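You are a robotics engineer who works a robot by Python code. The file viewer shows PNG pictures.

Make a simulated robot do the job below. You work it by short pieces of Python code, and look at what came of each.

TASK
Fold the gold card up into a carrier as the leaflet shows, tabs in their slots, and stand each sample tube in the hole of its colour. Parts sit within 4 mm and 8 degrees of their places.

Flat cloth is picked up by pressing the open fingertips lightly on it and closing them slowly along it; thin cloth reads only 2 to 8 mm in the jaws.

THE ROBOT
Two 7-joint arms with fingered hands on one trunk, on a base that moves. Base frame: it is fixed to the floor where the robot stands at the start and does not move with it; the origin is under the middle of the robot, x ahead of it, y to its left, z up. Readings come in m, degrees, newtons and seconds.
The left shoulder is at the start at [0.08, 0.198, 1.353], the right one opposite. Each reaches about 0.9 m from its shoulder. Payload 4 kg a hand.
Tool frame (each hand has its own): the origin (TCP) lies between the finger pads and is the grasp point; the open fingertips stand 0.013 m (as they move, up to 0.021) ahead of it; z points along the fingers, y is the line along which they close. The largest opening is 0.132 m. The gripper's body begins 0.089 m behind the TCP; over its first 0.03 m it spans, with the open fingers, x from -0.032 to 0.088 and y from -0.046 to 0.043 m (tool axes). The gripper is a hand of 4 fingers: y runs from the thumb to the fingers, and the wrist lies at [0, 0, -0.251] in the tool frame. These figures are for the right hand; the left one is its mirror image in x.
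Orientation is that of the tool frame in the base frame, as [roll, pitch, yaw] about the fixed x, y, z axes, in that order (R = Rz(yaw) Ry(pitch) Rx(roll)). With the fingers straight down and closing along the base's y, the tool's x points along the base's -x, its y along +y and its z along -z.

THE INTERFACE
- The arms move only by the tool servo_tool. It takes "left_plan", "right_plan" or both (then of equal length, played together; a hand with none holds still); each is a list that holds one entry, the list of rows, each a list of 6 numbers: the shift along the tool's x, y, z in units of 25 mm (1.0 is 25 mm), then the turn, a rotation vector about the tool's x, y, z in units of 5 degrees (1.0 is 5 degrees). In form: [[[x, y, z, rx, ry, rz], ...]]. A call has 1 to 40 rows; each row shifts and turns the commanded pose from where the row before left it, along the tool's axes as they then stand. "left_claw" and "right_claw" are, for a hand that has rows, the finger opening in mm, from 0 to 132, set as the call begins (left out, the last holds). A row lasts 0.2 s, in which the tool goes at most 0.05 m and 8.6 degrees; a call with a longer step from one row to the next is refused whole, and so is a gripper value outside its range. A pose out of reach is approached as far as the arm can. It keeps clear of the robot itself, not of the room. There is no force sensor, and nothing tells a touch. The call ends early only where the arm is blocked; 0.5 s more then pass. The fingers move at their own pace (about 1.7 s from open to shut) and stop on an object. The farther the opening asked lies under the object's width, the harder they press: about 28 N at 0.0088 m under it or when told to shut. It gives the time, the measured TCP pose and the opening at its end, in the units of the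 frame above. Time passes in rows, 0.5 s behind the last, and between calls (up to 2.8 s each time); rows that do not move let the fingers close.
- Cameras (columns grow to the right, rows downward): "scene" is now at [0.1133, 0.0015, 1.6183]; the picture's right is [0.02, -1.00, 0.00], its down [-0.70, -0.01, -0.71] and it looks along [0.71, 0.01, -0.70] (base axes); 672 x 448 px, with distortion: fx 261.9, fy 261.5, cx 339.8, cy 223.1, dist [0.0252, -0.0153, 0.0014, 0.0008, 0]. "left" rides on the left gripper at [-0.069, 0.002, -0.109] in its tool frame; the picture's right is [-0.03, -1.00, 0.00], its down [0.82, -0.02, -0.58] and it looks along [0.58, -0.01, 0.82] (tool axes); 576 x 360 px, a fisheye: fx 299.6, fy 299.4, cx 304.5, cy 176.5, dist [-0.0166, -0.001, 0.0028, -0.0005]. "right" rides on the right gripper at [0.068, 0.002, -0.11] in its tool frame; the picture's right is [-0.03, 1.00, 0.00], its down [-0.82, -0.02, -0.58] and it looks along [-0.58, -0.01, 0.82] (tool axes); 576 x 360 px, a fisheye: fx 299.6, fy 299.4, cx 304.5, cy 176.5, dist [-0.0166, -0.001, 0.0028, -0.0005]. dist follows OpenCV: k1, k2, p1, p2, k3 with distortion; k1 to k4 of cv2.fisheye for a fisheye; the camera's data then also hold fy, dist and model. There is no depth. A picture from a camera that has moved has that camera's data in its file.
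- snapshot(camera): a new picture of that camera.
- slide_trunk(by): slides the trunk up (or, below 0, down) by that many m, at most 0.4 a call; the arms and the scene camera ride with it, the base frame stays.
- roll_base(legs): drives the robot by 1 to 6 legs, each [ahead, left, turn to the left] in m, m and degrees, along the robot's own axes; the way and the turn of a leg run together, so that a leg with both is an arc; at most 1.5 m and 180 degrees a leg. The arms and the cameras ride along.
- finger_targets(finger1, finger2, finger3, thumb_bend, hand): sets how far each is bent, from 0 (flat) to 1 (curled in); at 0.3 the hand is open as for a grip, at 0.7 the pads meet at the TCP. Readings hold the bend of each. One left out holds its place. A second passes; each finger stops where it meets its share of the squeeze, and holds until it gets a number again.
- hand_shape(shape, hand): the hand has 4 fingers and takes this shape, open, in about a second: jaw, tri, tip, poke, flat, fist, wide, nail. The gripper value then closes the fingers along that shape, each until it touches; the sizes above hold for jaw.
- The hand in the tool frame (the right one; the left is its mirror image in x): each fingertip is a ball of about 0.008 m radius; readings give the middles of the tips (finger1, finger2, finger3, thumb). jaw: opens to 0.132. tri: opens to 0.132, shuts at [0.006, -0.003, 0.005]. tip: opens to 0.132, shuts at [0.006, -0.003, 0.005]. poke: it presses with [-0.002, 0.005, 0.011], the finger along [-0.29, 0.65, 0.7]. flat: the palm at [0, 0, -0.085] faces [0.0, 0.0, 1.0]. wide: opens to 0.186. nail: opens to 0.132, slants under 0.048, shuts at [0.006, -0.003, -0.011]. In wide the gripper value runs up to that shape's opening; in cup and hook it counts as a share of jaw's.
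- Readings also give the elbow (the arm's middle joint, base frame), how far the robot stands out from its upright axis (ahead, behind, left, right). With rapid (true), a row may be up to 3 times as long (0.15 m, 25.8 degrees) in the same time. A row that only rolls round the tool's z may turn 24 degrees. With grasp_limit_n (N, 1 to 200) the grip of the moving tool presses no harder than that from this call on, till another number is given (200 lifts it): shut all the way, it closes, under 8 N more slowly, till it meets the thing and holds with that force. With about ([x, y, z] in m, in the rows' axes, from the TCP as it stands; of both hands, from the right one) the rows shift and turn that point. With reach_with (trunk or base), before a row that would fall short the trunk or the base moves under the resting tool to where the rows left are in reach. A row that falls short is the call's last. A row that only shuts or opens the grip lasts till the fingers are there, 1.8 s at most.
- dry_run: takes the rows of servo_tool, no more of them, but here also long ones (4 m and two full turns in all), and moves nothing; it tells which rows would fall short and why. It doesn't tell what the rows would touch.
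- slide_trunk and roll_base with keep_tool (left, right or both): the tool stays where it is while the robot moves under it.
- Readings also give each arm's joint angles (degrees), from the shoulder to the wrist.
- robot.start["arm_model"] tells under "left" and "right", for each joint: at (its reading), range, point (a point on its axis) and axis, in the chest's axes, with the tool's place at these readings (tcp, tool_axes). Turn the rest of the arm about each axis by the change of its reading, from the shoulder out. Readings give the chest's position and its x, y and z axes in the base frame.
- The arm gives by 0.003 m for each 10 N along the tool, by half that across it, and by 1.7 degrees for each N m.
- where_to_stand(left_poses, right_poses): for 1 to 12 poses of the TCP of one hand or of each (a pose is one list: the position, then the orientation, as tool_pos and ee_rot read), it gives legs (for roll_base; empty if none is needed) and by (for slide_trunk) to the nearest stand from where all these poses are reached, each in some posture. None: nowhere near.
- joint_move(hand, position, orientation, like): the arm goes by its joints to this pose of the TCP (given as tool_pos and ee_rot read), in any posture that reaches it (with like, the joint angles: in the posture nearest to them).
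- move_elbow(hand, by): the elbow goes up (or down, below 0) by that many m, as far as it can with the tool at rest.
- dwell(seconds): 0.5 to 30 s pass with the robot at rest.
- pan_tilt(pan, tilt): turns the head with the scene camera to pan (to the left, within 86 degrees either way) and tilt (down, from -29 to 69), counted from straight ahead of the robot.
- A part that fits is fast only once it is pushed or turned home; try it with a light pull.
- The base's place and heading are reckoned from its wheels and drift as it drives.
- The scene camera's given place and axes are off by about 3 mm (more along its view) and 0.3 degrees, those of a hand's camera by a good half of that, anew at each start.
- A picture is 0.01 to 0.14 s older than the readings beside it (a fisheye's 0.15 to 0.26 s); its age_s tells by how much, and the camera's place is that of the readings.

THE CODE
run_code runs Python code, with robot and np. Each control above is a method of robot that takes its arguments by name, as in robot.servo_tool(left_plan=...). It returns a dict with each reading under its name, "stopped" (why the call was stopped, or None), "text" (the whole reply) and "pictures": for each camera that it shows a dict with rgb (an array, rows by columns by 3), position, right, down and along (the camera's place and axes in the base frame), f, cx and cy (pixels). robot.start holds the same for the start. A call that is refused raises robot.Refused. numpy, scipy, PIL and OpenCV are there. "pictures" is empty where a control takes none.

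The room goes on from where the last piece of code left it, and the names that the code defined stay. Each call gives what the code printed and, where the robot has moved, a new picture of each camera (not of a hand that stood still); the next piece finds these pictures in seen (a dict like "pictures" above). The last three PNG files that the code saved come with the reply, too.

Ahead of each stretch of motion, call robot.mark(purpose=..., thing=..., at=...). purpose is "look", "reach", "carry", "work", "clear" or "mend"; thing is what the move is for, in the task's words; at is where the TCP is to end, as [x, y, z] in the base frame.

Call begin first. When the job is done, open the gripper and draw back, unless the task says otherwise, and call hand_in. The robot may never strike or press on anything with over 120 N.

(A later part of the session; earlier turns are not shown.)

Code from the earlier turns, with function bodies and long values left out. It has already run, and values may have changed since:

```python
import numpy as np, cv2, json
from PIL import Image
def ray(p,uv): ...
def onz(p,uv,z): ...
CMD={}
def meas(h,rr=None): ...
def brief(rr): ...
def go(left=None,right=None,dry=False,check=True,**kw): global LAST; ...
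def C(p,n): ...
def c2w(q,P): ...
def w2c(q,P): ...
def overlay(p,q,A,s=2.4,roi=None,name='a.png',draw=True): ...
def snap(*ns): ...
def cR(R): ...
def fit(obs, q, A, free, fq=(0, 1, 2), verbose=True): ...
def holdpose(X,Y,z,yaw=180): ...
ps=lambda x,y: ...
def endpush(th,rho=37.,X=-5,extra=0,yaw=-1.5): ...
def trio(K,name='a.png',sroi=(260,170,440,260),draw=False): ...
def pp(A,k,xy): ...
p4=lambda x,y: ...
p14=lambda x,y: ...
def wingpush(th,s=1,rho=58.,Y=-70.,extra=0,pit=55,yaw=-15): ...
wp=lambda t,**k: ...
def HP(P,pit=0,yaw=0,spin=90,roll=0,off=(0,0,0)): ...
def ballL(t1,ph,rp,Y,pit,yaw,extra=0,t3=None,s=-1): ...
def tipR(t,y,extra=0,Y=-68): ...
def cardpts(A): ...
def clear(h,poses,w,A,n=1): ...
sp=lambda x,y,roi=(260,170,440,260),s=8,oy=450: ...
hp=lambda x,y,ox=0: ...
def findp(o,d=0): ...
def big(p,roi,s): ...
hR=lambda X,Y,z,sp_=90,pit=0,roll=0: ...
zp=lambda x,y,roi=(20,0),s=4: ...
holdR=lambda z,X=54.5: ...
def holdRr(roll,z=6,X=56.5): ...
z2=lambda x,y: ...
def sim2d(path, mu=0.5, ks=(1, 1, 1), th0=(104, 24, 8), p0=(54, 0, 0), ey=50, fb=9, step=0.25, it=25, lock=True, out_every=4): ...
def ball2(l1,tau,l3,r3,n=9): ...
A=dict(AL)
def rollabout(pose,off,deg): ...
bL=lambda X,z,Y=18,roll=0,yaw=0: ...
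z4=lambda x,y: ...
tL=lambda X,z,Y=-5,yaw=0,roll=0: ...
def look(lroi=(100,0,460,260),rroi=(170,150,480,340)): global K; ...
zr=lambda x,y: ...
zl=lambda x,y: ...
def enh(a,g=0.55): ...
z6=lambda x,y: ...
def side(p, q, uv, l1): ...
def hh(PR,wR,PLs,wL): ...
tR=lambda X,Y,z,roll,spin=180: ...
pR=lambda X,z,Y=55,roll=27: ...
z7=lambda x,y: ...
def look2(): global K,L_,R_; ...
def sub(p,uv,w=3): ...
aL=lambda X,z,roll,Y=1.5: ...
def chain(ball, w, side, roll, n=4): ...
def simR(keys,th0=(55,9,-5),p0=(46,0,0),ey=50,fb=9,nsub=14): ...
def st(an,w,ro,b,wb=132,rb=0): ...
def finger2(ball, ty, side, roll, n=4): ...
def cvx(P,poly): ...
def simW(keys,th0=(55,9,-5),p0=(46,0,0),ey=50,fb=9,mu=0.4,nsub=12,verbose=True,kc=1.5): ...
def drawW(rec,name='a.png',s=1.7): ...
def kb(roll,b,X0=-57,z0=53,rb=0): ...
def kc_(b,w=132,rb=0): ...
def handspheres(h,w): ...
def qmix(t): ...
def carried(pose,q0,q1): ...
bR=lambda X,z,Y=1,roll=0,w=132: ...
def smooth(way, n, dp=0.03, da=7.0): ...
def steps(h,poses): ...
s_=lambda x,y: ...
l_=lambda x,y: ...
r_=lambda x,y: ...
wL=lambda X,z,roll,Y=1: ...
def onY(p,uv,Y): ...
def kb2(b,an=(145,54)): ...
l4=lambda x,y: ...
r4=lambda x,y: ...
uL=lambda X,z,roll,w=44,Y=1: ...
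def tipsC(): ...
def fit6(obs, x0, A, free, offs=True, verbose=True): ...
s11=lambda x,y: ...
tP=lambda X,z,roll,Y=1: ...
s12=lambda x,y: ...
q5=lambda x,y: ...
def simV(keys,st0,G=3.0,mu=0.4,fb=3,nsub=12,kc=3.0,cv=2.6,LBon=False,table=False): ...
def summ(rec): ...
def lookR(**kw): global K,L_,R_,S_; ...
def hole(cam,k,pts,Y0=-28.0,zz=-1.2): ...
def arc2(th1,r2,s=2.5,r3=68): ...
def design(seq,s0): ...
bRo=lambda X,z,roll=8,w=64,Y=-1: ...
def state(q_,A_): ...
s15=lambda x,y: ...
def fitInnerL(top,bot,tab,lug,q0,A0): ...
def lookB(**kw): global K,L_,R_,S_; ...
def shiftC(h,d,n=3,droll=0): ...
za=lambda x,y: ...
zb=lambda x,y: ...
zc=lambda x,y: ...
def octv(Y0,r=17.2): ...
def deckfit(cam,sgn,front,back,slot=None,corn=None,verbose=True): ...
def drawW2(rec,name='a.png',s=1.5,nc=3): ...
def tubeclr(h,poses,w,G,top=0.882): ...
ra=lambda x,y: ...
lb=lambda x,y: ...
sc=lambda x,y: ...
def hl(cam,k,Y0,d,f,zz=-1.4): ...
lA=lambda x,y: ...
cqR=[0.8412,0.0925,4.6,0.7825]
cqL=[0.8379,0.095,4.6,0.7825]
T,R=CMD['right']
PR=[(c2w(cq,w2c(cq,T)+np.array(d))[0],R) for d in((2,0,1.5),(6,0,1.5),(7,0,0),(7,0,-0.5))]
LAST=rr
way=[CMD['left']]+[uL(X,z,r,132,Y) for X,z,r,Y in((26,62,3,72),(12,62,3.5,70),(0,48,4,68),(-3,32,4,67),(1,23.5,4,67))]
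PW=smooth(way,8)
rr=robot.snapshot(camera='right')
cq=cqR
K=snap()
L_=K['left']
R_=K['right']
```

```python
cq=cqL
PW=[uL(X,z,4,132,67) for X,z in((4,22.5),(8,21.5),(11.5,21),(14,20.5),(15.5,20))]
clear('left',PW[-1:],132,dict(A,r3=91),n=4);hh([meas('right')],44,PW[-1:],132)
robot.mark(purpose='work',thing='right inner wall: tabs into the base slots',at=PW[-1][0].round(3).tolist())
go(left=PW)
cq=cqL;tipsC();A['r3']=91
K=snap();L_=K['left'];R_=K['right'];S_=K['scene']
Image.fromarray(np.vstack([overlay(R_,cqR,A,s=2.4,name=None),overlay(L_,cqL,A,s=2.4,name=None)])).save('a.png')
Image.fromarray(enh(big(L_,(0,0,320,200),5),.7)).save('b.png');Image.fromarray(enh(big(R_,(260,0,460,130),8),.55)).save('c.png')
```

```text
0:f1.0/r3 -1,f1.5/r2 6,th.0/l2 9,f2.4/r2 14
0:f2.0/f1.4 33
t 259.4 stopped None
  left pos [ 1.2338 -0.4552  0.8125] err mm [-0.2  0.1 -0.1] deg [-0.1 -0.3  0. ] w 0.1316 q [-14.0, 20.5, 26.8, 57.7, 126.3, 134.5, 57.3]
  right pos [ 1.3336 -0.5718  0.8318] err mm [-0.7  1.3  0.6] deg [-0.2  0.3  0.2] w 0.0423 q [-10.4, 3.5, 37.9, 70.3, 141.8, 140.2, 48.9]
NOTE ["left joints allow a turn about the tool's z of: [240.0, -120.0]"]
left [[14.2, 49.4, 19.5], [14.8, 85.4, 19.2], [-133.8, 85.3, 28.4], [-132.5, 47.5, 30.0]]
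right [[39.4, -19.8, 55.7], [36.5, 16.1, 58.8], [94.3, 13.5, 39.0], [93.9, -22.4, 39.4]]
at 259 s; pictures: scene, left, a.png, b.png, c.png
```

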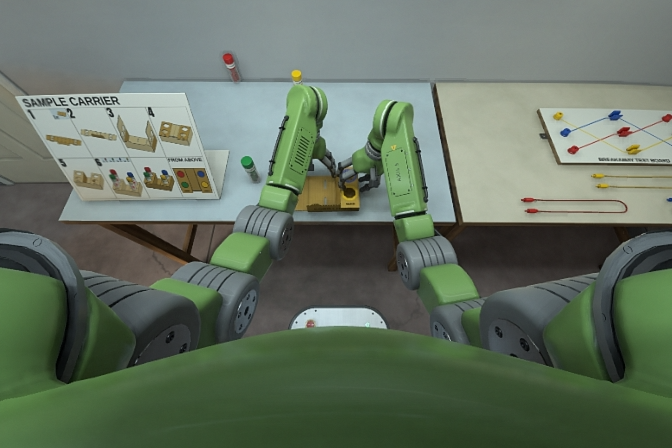

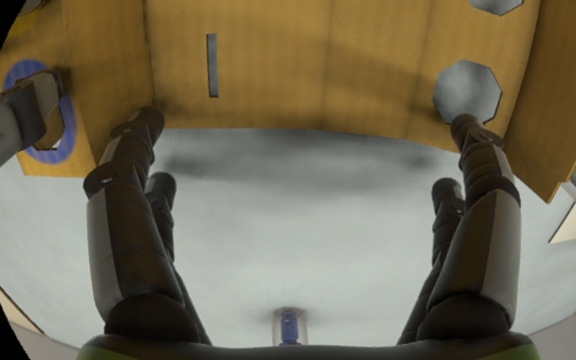

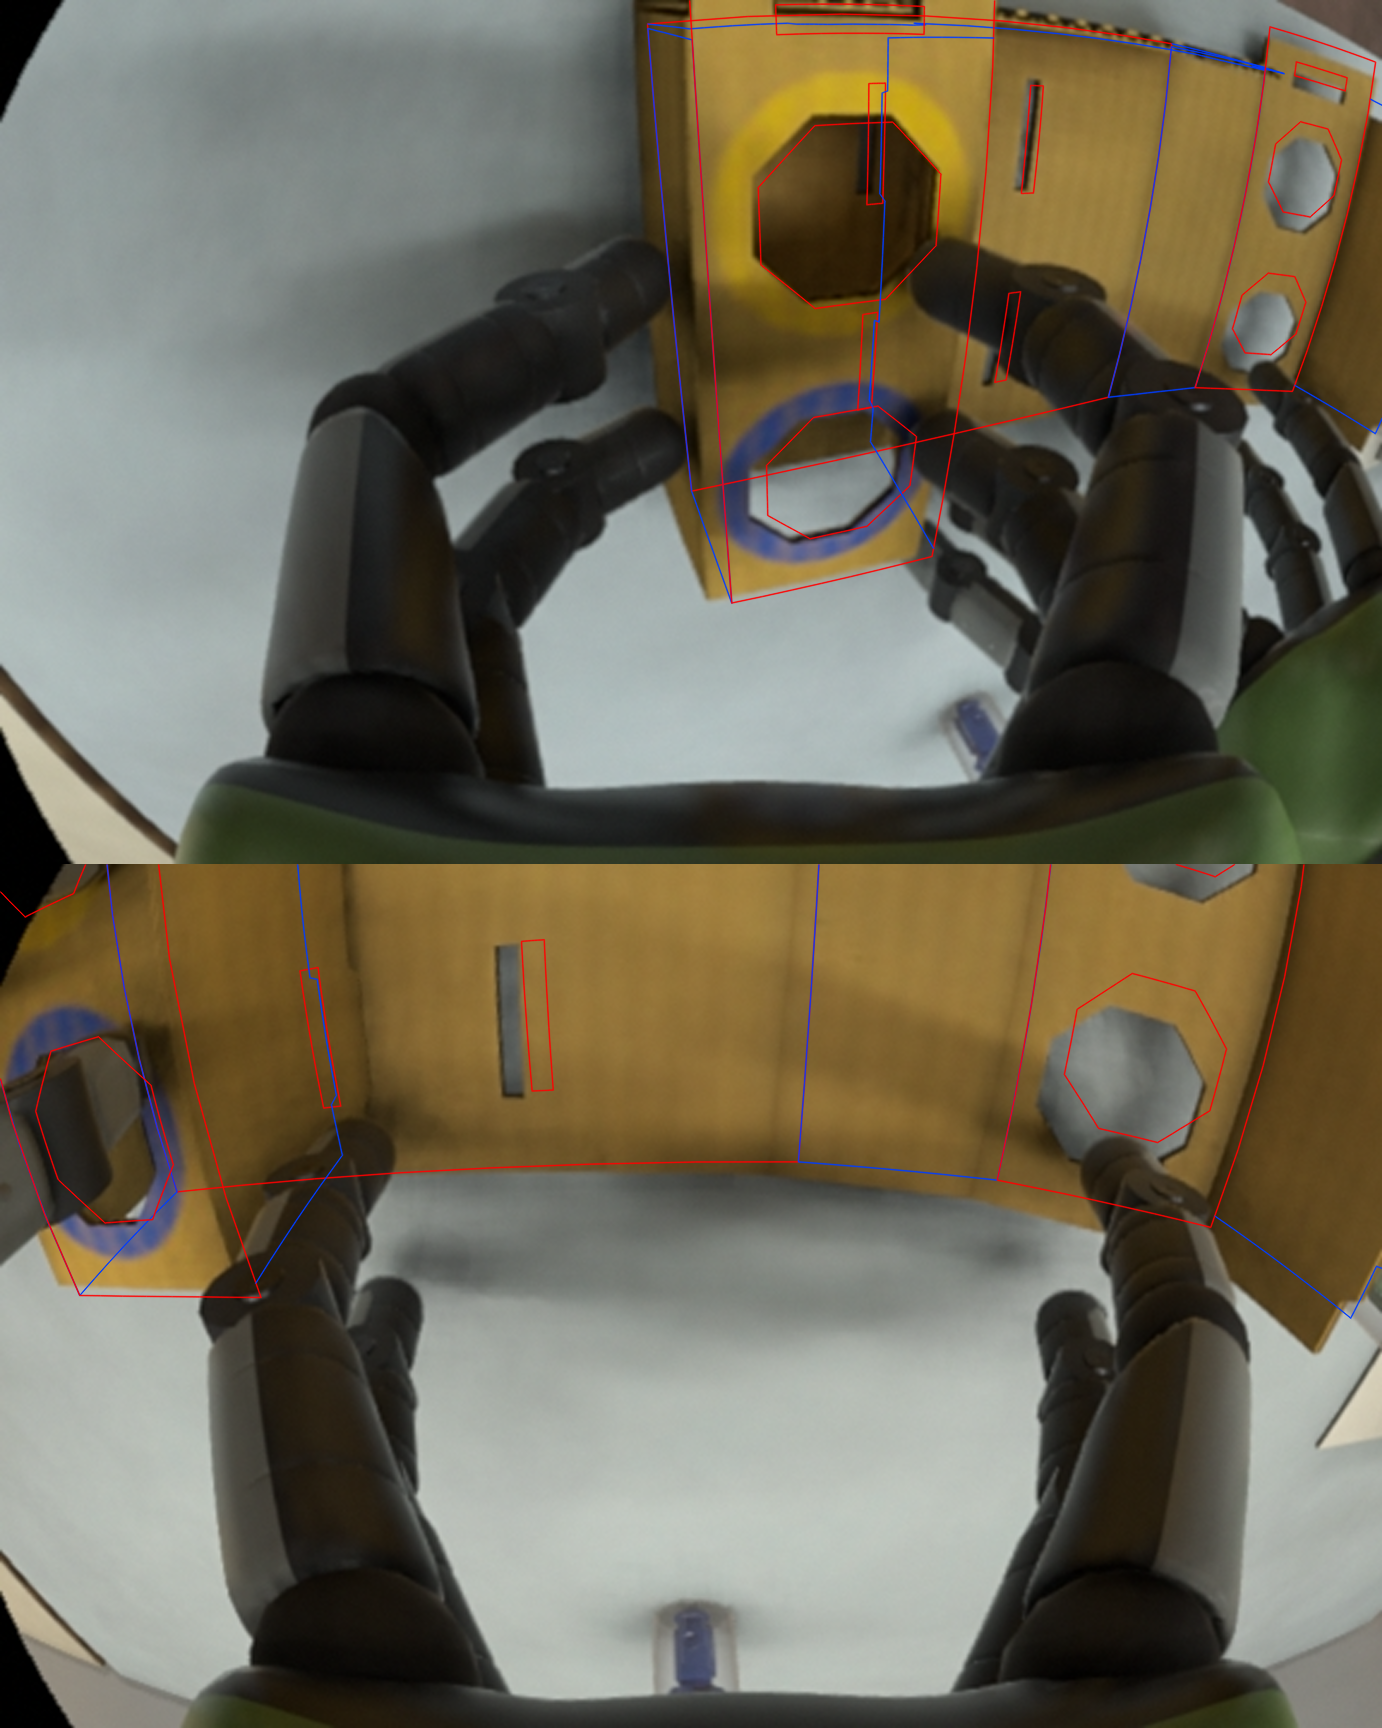

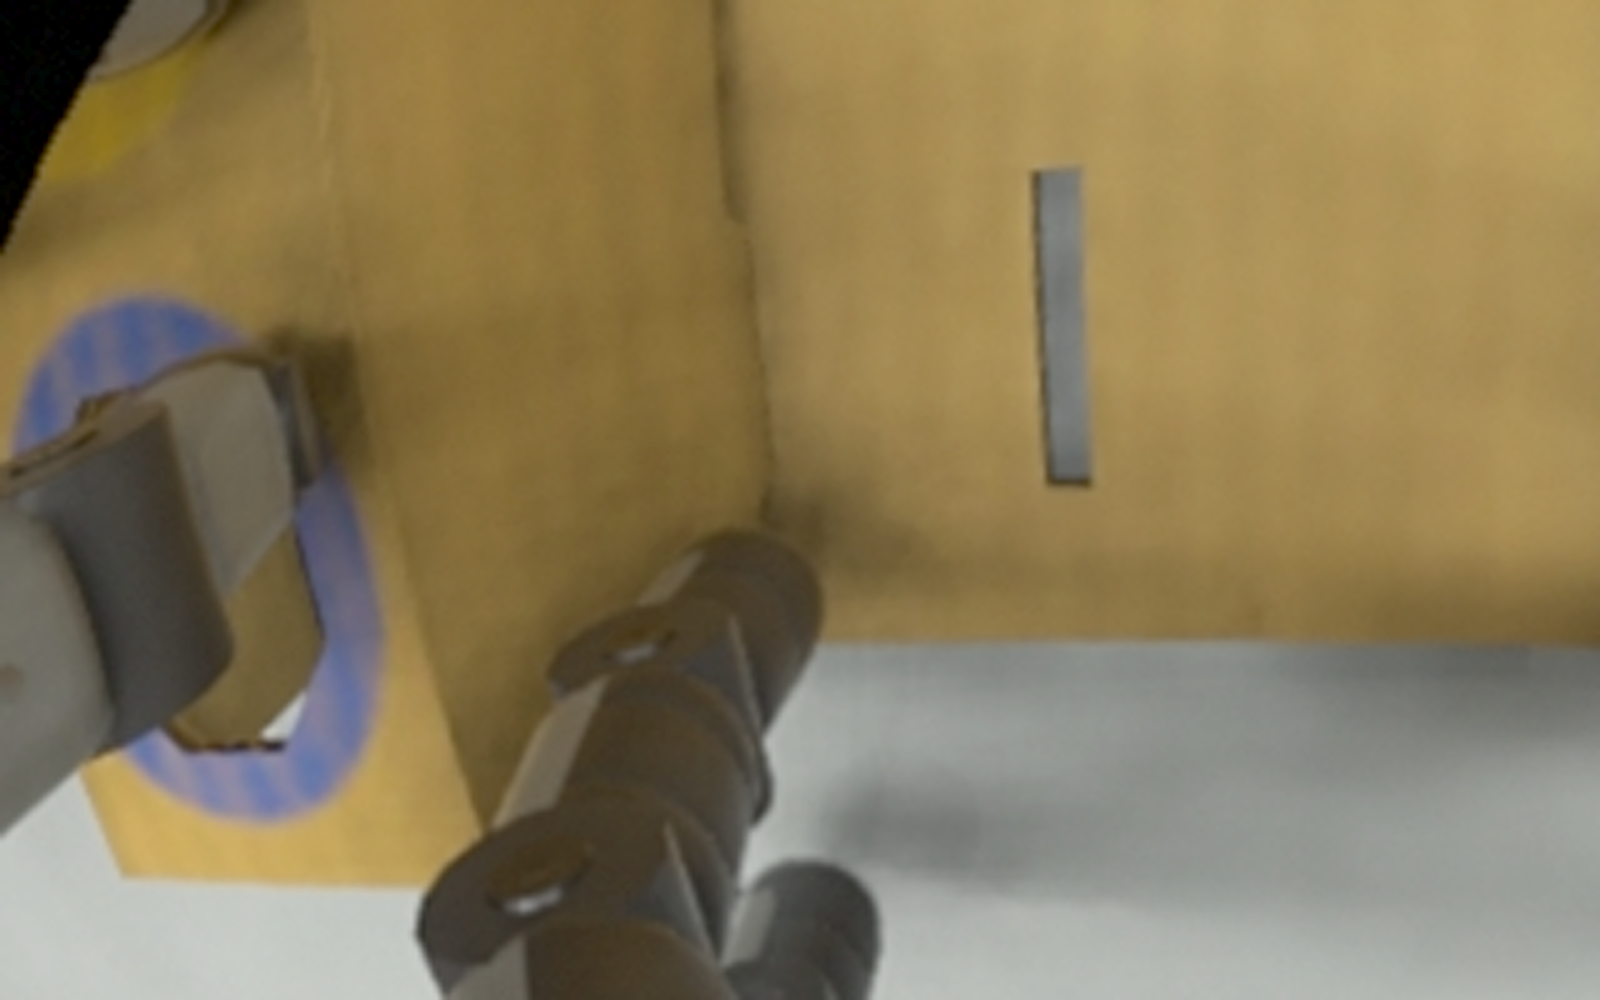

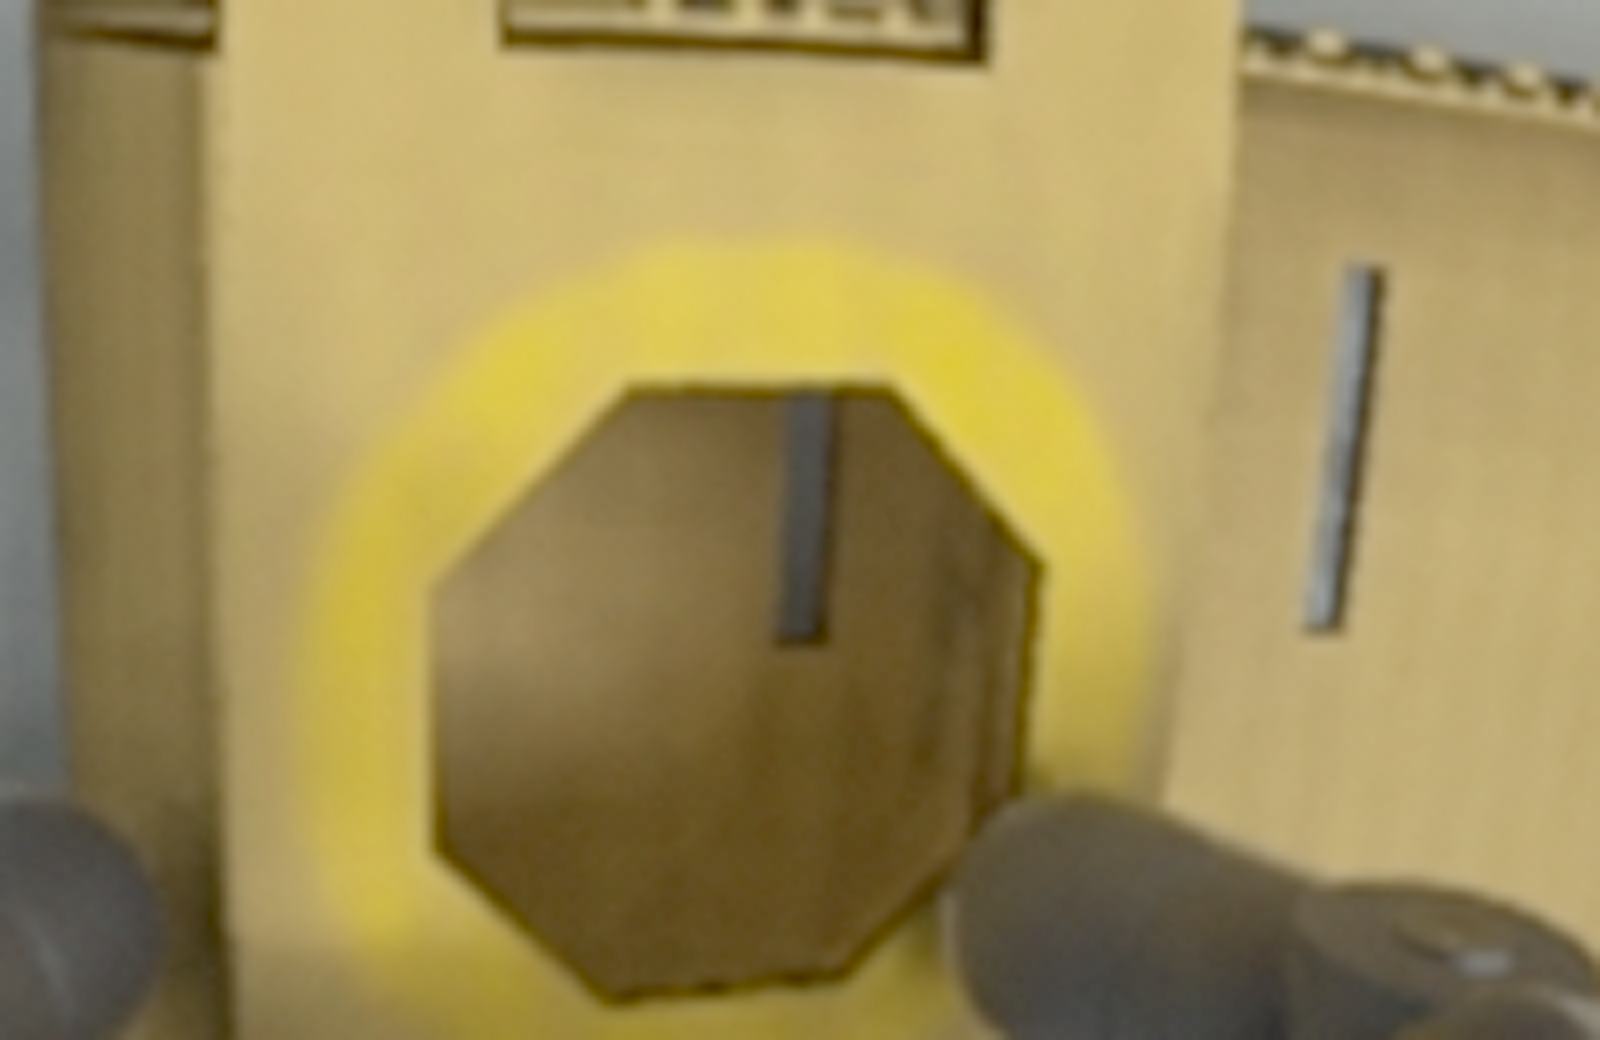

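```python
l5=lambda x,y:zp(x,y,(0,0),5);r8=lambda x,y:zp(x,y,(260,0),8)
oL=[(L_,'base',(-21.8,15.5,1.4),l5(1032,170)),(L_,'base',(-26.2,15.5,1.4),l5(1082,167)),(L_,'base',(-26.2,46.5,1.4),l5(1093,487)),(L_,'base',(-21.8,46.5,1.4),l5(1047,488)),(L_,'r2',(0,63.5,-1.4),l5(122,877)),
 (L_,'l2',(52.5,63.5,1.4),lA(1212,1262)),(L_,'l3',(43.5,61,1.4),lA(1315,1353)),(L_,'base',(-77,63.5,1.4),l5(1600,645)),
 (L_,'r3',(46.5,19,-1.2),l5(748,235)),(L_,'r3',(46.5,43,-1.2),l5(775,470)),(L_,'r3',(0,30,-1.2),l5(378,450))]
oL=[o for i,o in enumerate(oL) if i not in(5,7)]
qL,AL=fit(oL,cqL,dict(A,r3=72),['r2','r3','l3','l1'])
T,R=meas('left');o=np.array(L_['position']);d=ray(L_,l5(745,597)).ravel();ot=(o-T)@R;dt=d@R;s_t=(-0.018-ot[0])/dt[0];print(((ot+s_t*dt)*1000).round(1),w2c(qL,o+s_t*d).round(1),LAST['left_fingertips'][0])
for p_ in((748,235),(775,470)): print(w2c(qL,onz(L_,l5(*p_),0.7825+0.0014)).round(1))
oR=[(R_,'base',(26.2,-15.5,1.4),r8(775,645)),(R_,'base',(21.8,-15.5,1.4),r8(828,645)),(R_,'base',(-21.8,-46.5,1.4),r8(1345,265)),(R_,'base',(-26.2,-46.5,1.4),r8(1388,268)),(R_,'base',(-26.2,-15.5,1.4),r8(1343,635)),(R_,'base',(-21.8,-15.5,1.4),r8(1305,635)),(R_,'r2',(0,63.5,-1.4),zp(708,600,(0,0),2.4))]
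oR+=hl(R_,'r2',-28.3,dict(fo=(628,385),fi=(892,387),of=(432,595),ob=(432,850),bo=(607,1005),bi=(845,978),**{'if':(1046,567)}),r8)
qR,AR=fit(oR,cqR,A,['r1','r2'])
cq=qR;tipsC();cq=qL;tipsC()
```

```text
[0.8419 0.0949 2.285  0.7825] {'e': 89.0, 'r1': 90.0, 'r2': 87.9, 'r3': 72.2, 'l1': 7.8, 'l2': 11.0, 'l3': 56.5} res [[0.4, 0.3], [-0.1, 0.5], [-0.3, -0.7], [0.2, -0.7], [-2.5, 0.3], [0.0, 0.0], [0.2, -0.4], [-0.1, -0.6], [0.4, 16.0]]
[-18.   68.6   6.3] [ 3.9 49.7 19.3] [-0.0177, 0.0729, 0.0058]
[[ 7.2 19.5  1.4]]
[[ 7.1 43.9  1.4]]
[0.8451 0.0909 2.9733 0.7825] {'e': 89.0, 'r1': 91.8, 'r2': 85.9, 'r3': 91.0, 'l1': 9.0, 'l2': 11.0, 'l3': 63.0} res [[0.2, 1.5], [0.3, 1.1], [-0.3, 0.7], [-0.4, 0.8], [0.2, 0.1], [-0.2, 0.2], [2.8, -0.1], [-0.5, -0.6], [-0.3, -1.2], [-0.8, -1.1], [-0.5, 0.1], [0.4, 0.2], [0.7, 0.6], [0.4, -0.7]]
left [[5.7, 54.2, 19.5], [5.4, 90.3, 19.2], [-143.2, 86.0, 28.4], [-140.9, 48.3, 30.0]]
right [[32.9, -14.1, 55.7], [29.0, 21.7, 58.8], [86.9, 20.6, 39.0], [87.4, -15.2, 39.4]]
left [[8.2, 50.2, 19.5], [7.4, 86.2, 19.2], [-141.1, 80.1, 28.4], [-138.3, 42.4, 30.0]]
right [[36.2, -17.9, 55.7], [31.9, 17.9, 58.8], [89.7, 17.6, 39.0], [90.7, -18.3, 39.4]]
at 259 s; pictures: none, as the robot has not moved
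```

```python
cq=cqL
PW=[uL(X,z,4,132,67) for X,z in((17.5,21),(20,22),(22.5,22.5),(24,22.5),(25,22.5))]
robot.mark(purpose='work',thing='right inner wall: tabs into the base slots',at=PW[-1][0].round(3).tolist())
go(left=PW)
cqL=list(qL);cqR=list(qR);cq=cqL;tipsC();A.update(r1=90,r2=88,r3=91)
K=snap();L_=K['left'];R_=K['right'];S_=K['scene']
Image.fromarray(np.vstack([overlay(R_,cqR,A,s=2.4,name=None),overlay(L_,cqL,A,s=2.4,name=None)])).save('a.png')
Image.fromarray(enh(big(L_,(0,0,320,200),5),.7)).save('b.png');Image.fromarray(enh(big(R_,(260,0,460,130),8),.55)).save('c.png')
```

```text
t 261.0 stopped None
  left pos [ 1.242  -0.4572  0.8138] err mm [-0.8  1.7 -1.3] deg [-0.  -0.3 -0.1] w 0.1317 q [-15.1, 21.5, 26.3, 57.1, 126.2, 134.5, 58.3]
  right pos [ 1.3341 -0.5712  0.8323] err mm [-0.2  1.9  1.1] deg [-0.2  0.3  0.1] w 0.0428 q [-10.3, 3.5, 37.9, 70.4, 141.7, 140.3, 48.9]
NOTE ["left joints allow a turn about the tool's z of: [240.0, -120.0]"]
left [[14.4, 51.3, 20.3], [15.7, 87.6, 20.5], [-132.8, 81.9, 29.7], [-130.1, 44.1, 31.3]]
right [[36.4, -17.0, 56.2], [32.1, 18.7, 59.3], [90.8, 19.3, 38.7], [90.9, -17.6, 39.9]]
at 261 s; pictures: scene, left, a.png, b.png, c.png
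```

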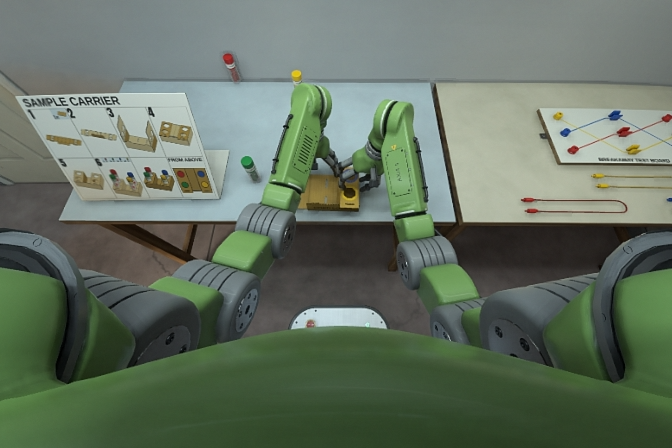

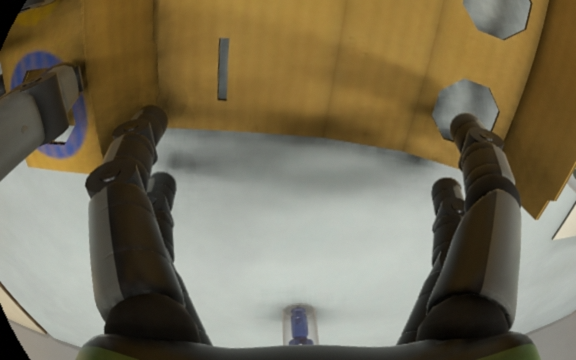

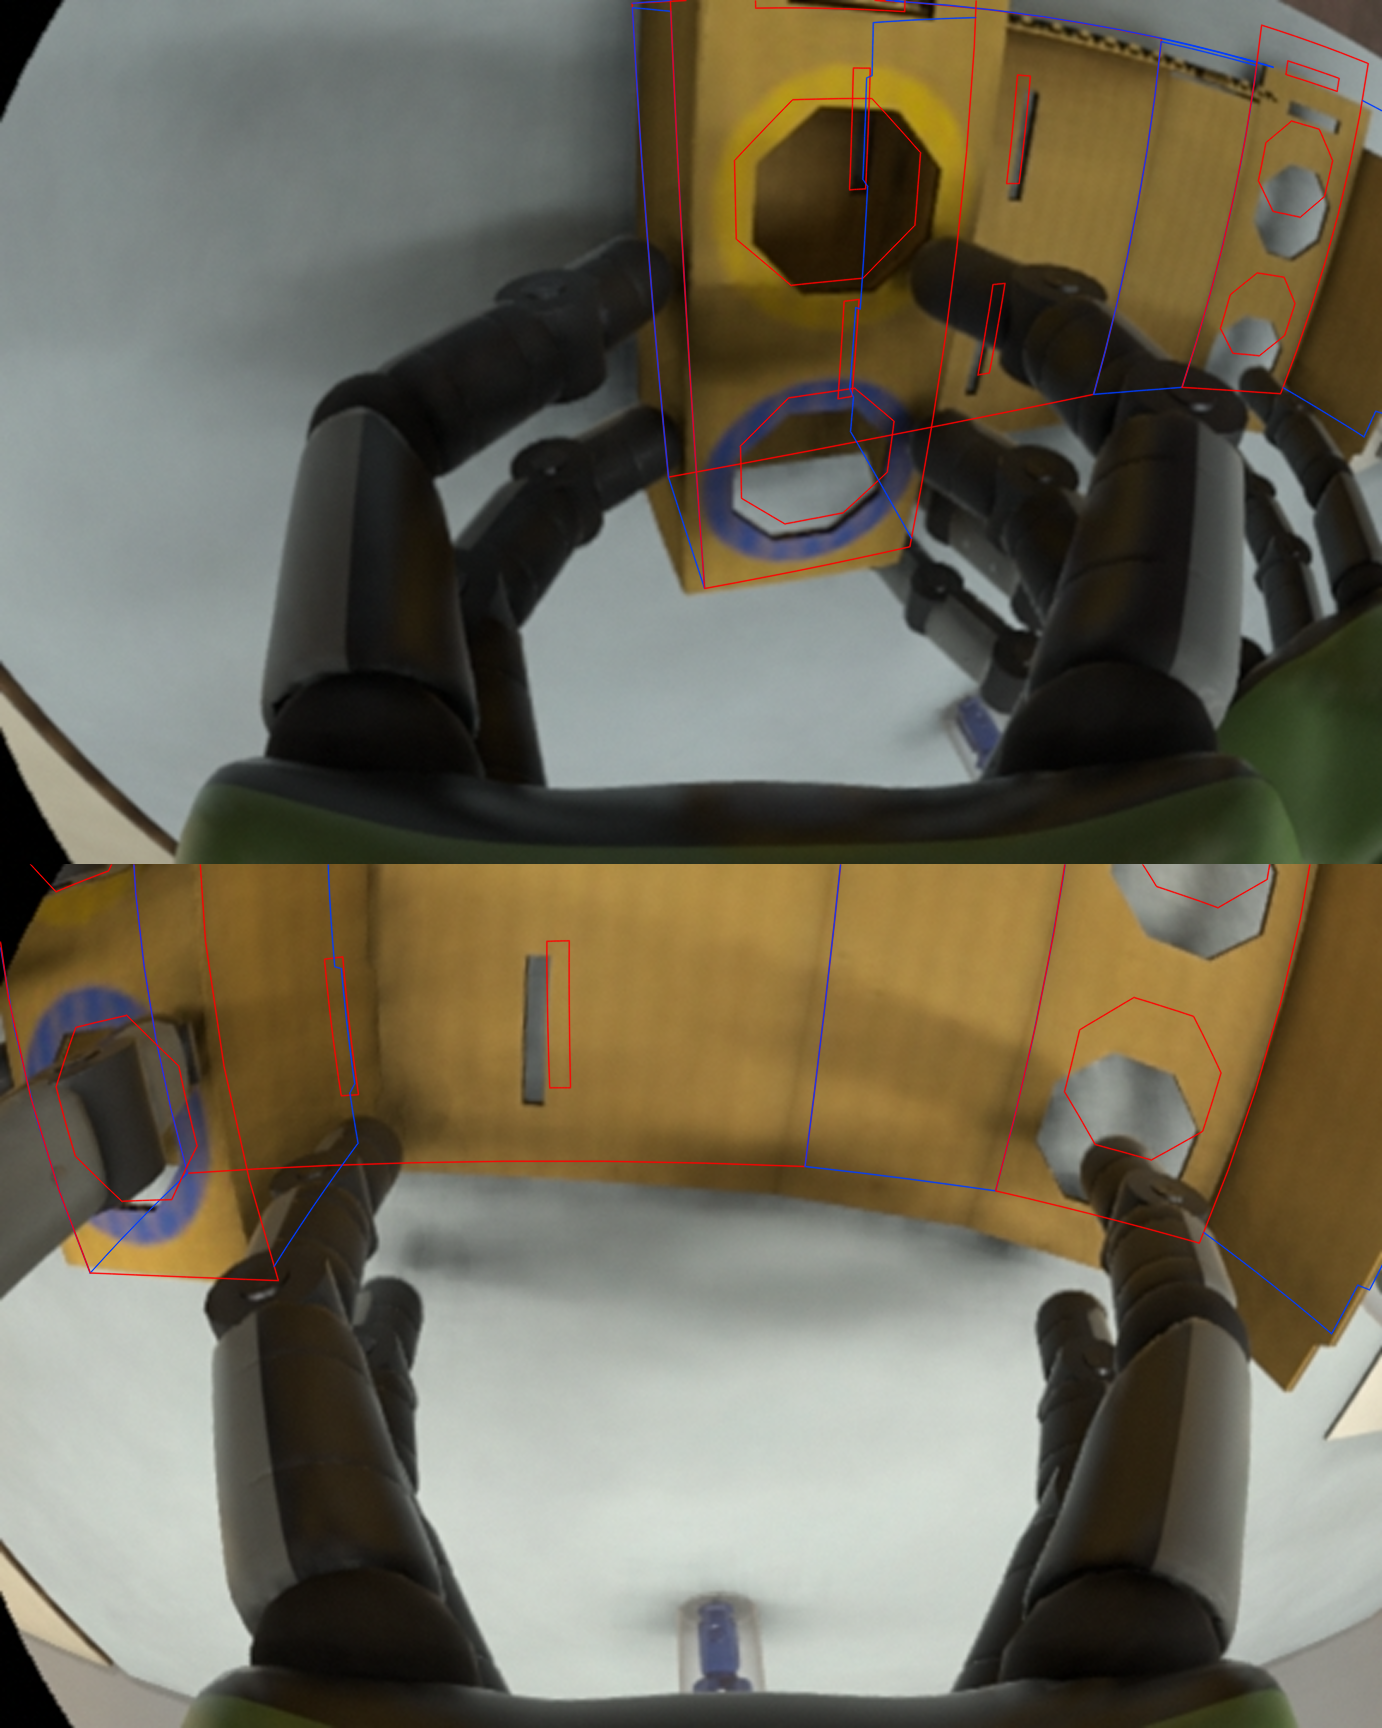

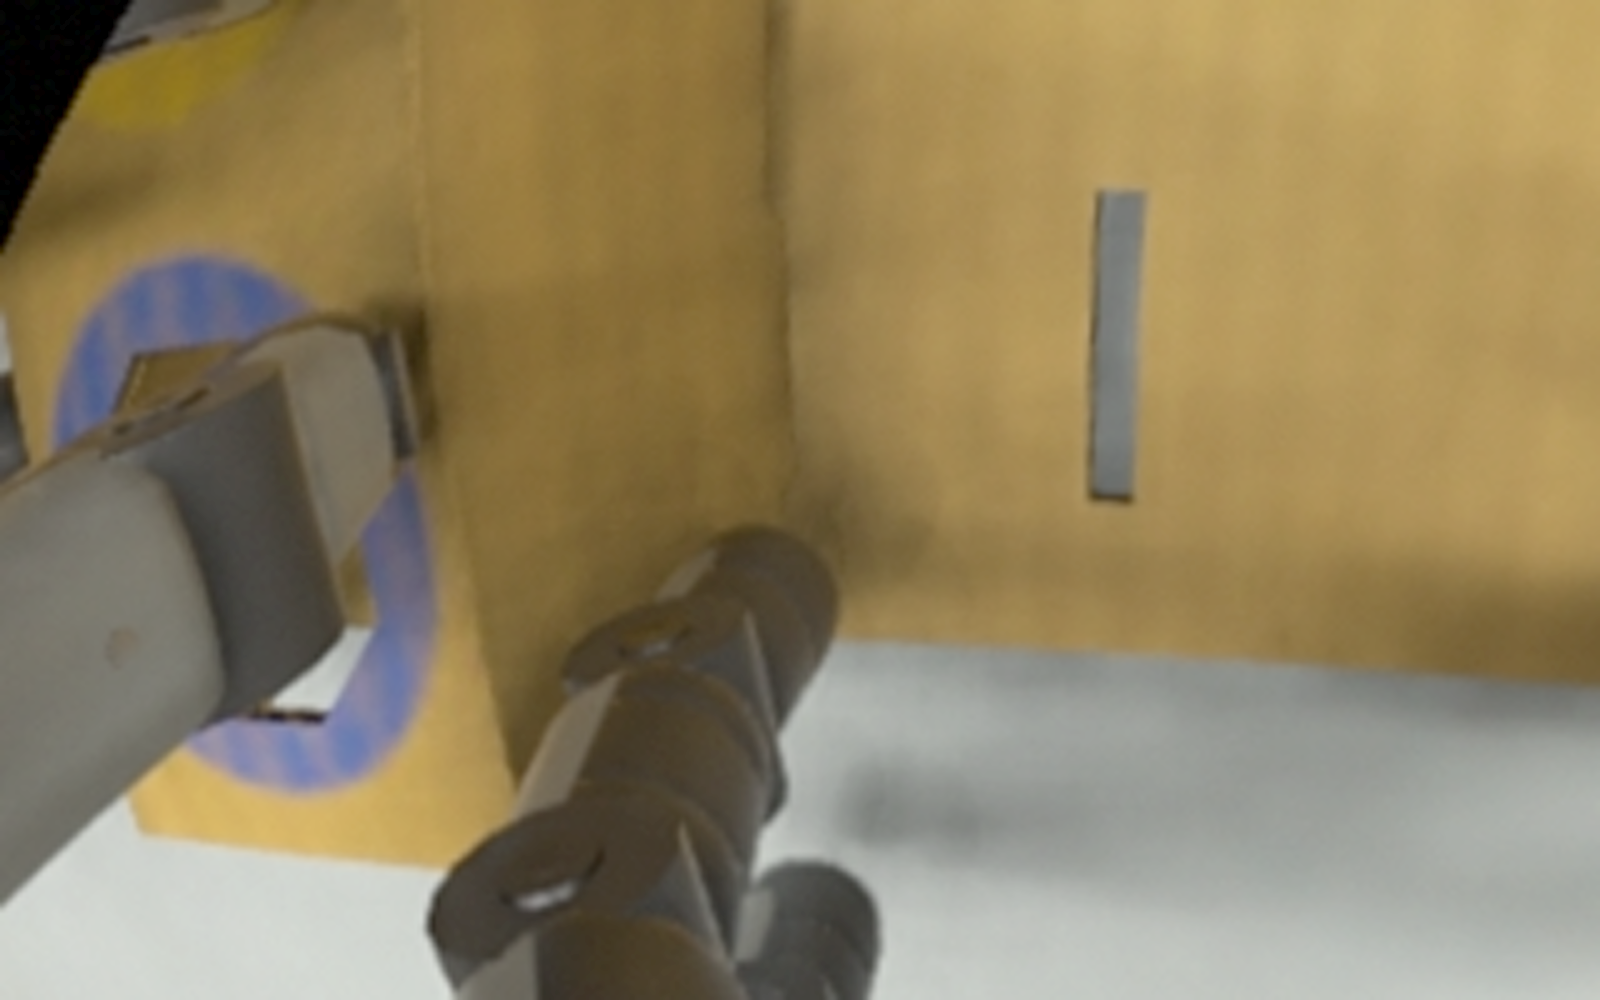

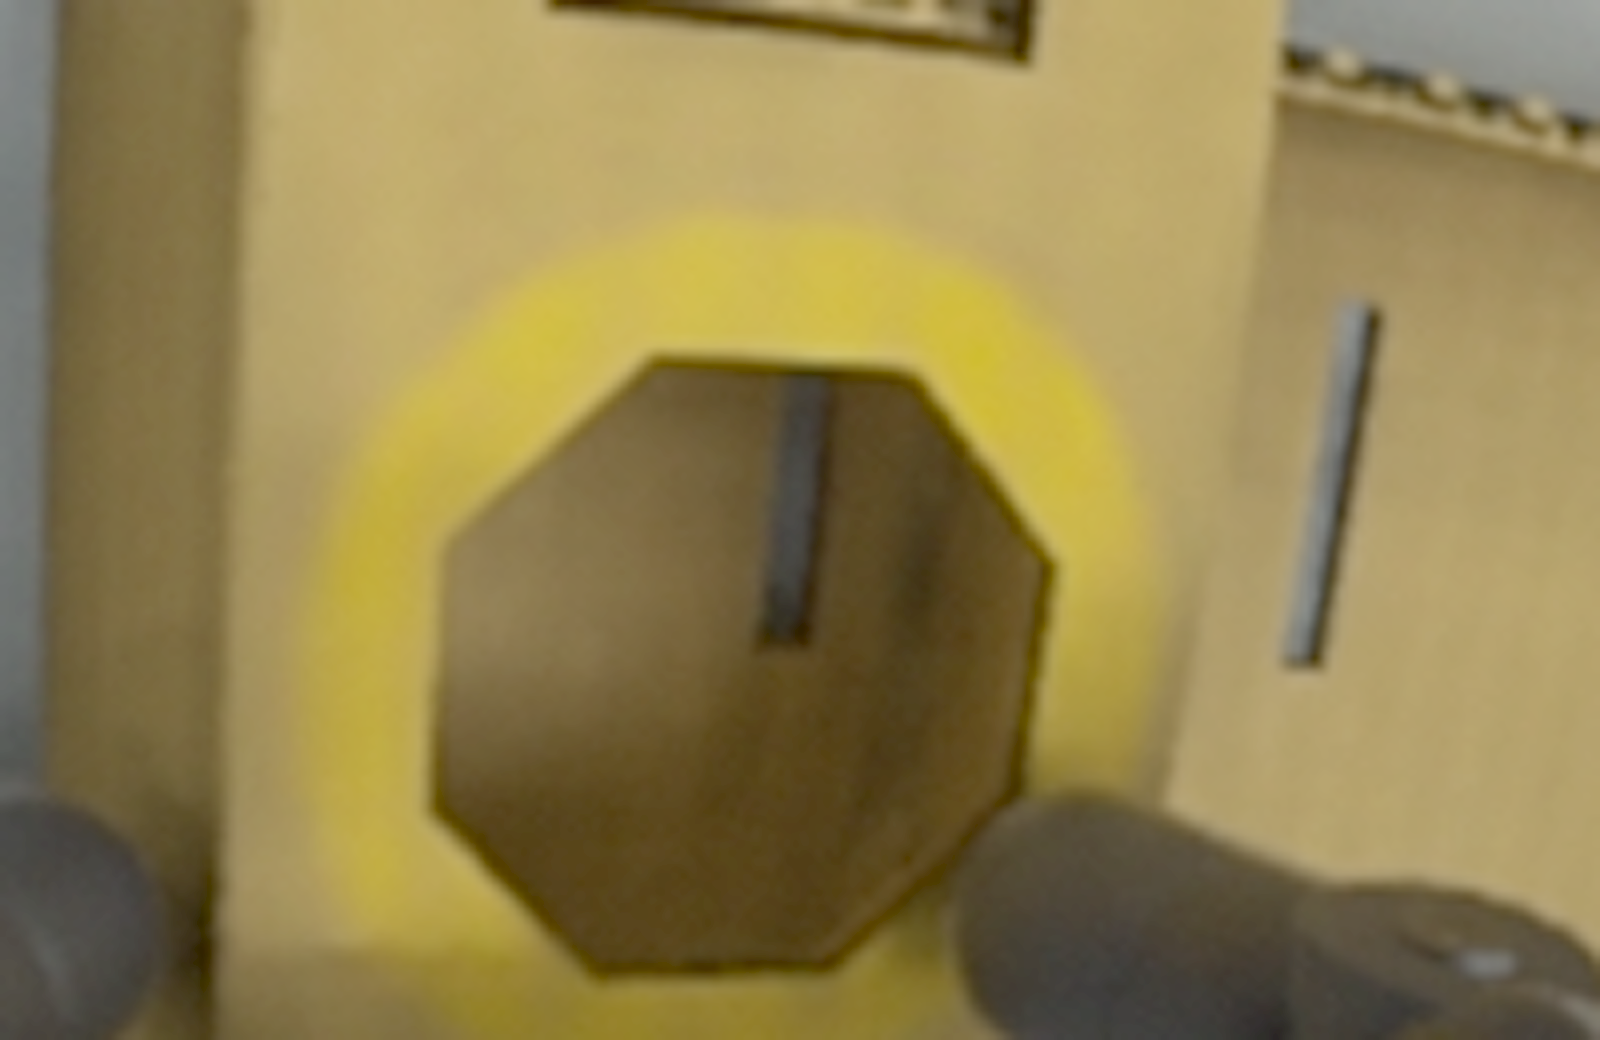

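```python
oL=[(L_,'base',(-21.8,15.5,1.4),l5(1096,191)),(L_,'base',(-26.2,15.5,1.4),l5(1147,190)),(L_,'base',(-26.2,46.5,1.4),l5(1135,502)),(L_,'base',(-21.8,46.5,1.4),l5(1088,499)),(L_,'r2',(0,63.5,-1.4),l5(143,832)),
 (L_,'l3',(43.5,61,1.4),lA(1288,1390)),(L_,'r3',(46.5,19,-1.2),l5(783,228)),(L_,'r3',(46.5,43,-1.2),l5(797,465))]
qL2,AL=fit(oL,cqL,dict(A,r3=76,l3=57,l1=8),['r1','r3','l3'])
print([pp(AL,k,xy)[0,[0,2]].round(1) for k,xy in(('r1',(44.3,0)),('r2',(53.7,0)),('r3',(46.5,0)))])
T,R=meas('left');b=w2c(qL2,T+np.array(LAST['left_fingertips'])@R.T);print(b.round(1))
O=pp(AL,'r3',(0,0))[0];d=pp(AL,'r3',(1,0))[0]-O;print('s,n',(b[0]-O)@d,np.cross(d,[0,1,0])@(b[0]-O))
oR=[(R_,'base',(26.2,-15.5,1.4),r8(757,645)),(R_,'base',(21.8,-15.5,1.4),r8(810,648)),(R_,'base',(-21.8,-46.5,1.4),r8(1341,300)),(R_,'base',(-26.2,-46.5,1.4),r8(1383,308)),(R_,'base',(-26.2,-15.5,1.4),r8(1323,668)),(R_,'base',(-21.8,-15.5,1.4),r8(1284,665)),(R_,'r2',(0,63.5,-1.4),zp(687,594,(0,0),2.4))]
oR+=hl(R_,'r2',-28.3,dict(fo=(653,355),fi=(916,373),of=(443,550),ob=(432,810),bo=(594,978),bi=(835,970),ib=(1022,795),**{'if':(1056,565)}),r8)
qR2,AR=fit(oR,cqR,A,['r1','r2'])
cq=qR2;tipsC()
cq=cqL
b0=w2c(cq,CMD['left'][0]+CMD['left'][1]@np.array([0,.074,.005]));print(b0)
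way=[CMD['left']]+[uL(X,z,r,132,Y) for X,z,r,Y in((7,24,4,60),(2,25,3,35),(1,24,2.5,10),(3,22,2.5,4))]
PW=smooth(way,6);steps('left',PW)
P3=[uL(X,z,2.5,132,4) for X,z in((6,21),(9,21),(12,21.5),(14.5,21.5),(16,21.5))]
sv=cq;cq=qL2;clear('left',PW,132,AL,n=2);cq=sv;clear('left',P3[-1:],132,dict(A,r3=91,l1=8,l3=57),n=4);hh([meas('right')]*11,44,PW+P3,132)
```

```text
[ 0.8443  0.0966 -1.3014  0.7825] {'e': 89.0, 'r1': 91.0, 'r2': 88.0, 'r3': 77.3, 'l1': 8.0, 'l2': 11.0, 'l3': 53.9} res [[0.7, 0.7], [-0.2, 1.2], [-0.3, -0.3], [0.5, -0.1], [-1.1, 0.2], [-0.4, -1.2], [0.5, 0.2], [-0.3, -2.0]]
[array([76.2, 44.3]), array([22.5, 45.2]), array([11.5,  0.1])]
[[   8.8   50.2   20.3]
 [   7.9   86.6   20.5]
 [-140.    71.6   29.7]
 [-134.9   34.1   31.3]]
s,n 27.488494048346197 -7.4836404502327385
[ 0.8457  0.0939 -0.4533  0.7825] {'e': 89.0, 'r1': 92.3, 'r2': 83.9, 'r3': 91.0, 'l1': 9.0, 'l2': 11.0, 'l3': 63.0} res [[0.6, 1.4], [0.6, 1.0], [-0.5, 0.8], [-0.5, 0.6], [-0.2, -0.0], [-0.4, 0.1], [3.1, -1.7], [-0.6, -0.1], [-0.8, -0.5], [-0.4, -0.7], [-0.6, -0.3], [0.5, -0.2], [0.4, -0.1], [0.2, 1.0], [0.3, -0.4]]
left [[8.1, 52.8, 20.3], [7.7, 89.2, 20.5], [-140.3, 76.3, 29.7], [-135.8, 38.8, 31.3]]
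right [[33.3, -14.4, 56.2], [27.4, 21.1, 59.3], [85.9, 24.5, 38.7], [87.8, -12.3, 39.9]]
[18.3234 68.2384 22.5   ]
left mm [8, 11, 16, 14, 14, 7] deg [1.3, 1.1, 0.5, 0.3, 0.3, 0.0]
0:f1.0/r3 1,f3.0/l2 11 | 1:f3.0/l2 7,f1.0/r3 9 | 2:f3.0/l2 6,th.0/l2 7 | 3:th.0/l2 6,f3.0/l2 7 | 4:f3.0/l2 4,th.0/l2 6 | 5:f3.0/l2 3,f1.0/r3 6
0:f2.0/r3 -2,f1.0/r3 -2,f1.4/r2 2,th.0/l2 8
0:f2.1/f1.4 28 | 1:f2.1/f1.4 31 | 2:f2.1/f1.4 29 | 3:f2.1/f1.4 33 | 4:f2.1/f2.4 32 | 5:f2.0/f2.4 29 | 6:f2.0/f2.4 27 | 7:f2.0/f2.4 24 | 8:f2.0/f2.4 21 | 9:f2.0/f2.4 18 | 10:f2.0/f2.4 17
at 261 s; pictures: none, as the robot has not moved
```

```python
cq=cqL
way=[CMD['left']]+[uL(X,z,r,132,Y) for X,z,r,Y in((9,25,4,60),(4,26,3.5,35),(3,25.5,3.5,10),(5,24,3,4))]
PW=smooth(way,6)
P3=[uL(X,z,r,132,4) for X,z,r in((8,23.5,2.6),(11,23.5,2.2),(14,23.5,1.8),(16,23.5,1.5),(17.5,23.5,1.5))]
cq=cqR;PR=[CMD['right']]*3+shiftC('right',(0,0,1.5),n=3)
robot.mark(purpose='work',thing='right inner wall: tabs into the base slots',at=P3[-1][0].round(3).tolist())
go(left=PW+P3,right=PR)
cq=cqL;tipsC();A.update(r1=90,r2=88,r3=91,l1=8,l3=57)
K=snap();L_=K['left'];R_=K['right'];S_=K['scene']
Image.fromarray(np.vstack([overlay(R_,cqR,A,s=2.4,name=None),overlay(L_,cqL,A,s=2.4,name=None)])).save('a.png')
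Image.fromarray(enh(big(L_,(0,0,320,200),5),.7)).save('b.png');Image.fromarray(enh(big(R_,(260,0,460,130),8),.55)).save('c.png')
```

```text
t 263.7 stopped None
  left pos [ 1.2164 -0.513   0.8123] err mm [ 0.1  1.1 -0.6] deg [-0.   0.1  0.2] w 0.1319 q [-16.0, 5.5, 35.5, 68.8, 122.3, 142.9, 51.4]
  right pos [ 1.333  -0.5711  0.8327] err mm [-1.3  2.  -0. ] deg [-0.2  0.2  0.2] w 0.0429 q [-10.4, 3.6, 38.1, 70.3, 141.5, 140.5, 48.8]
NOTE ["left joints allow a turn about the tool's z of: [240.0, -130.0]", "right joints allow a turn about the tool's z of: [130.0, -230.0]"]
left [[13.9, -12.8, 21.5], [15.6, 23.6, 21.7], [-132.2, 23.2, 25.4], [-131.0, -14.6, 27.1]]
right [[35.3, -17.5, 56.5], [31.0, 18.3, 59.6], [89.3, 18.2, 38.7], [89.9, -17.9, 40.3]]
at 264 s; pictures: scene, left, a.png, b.png, c.png
```

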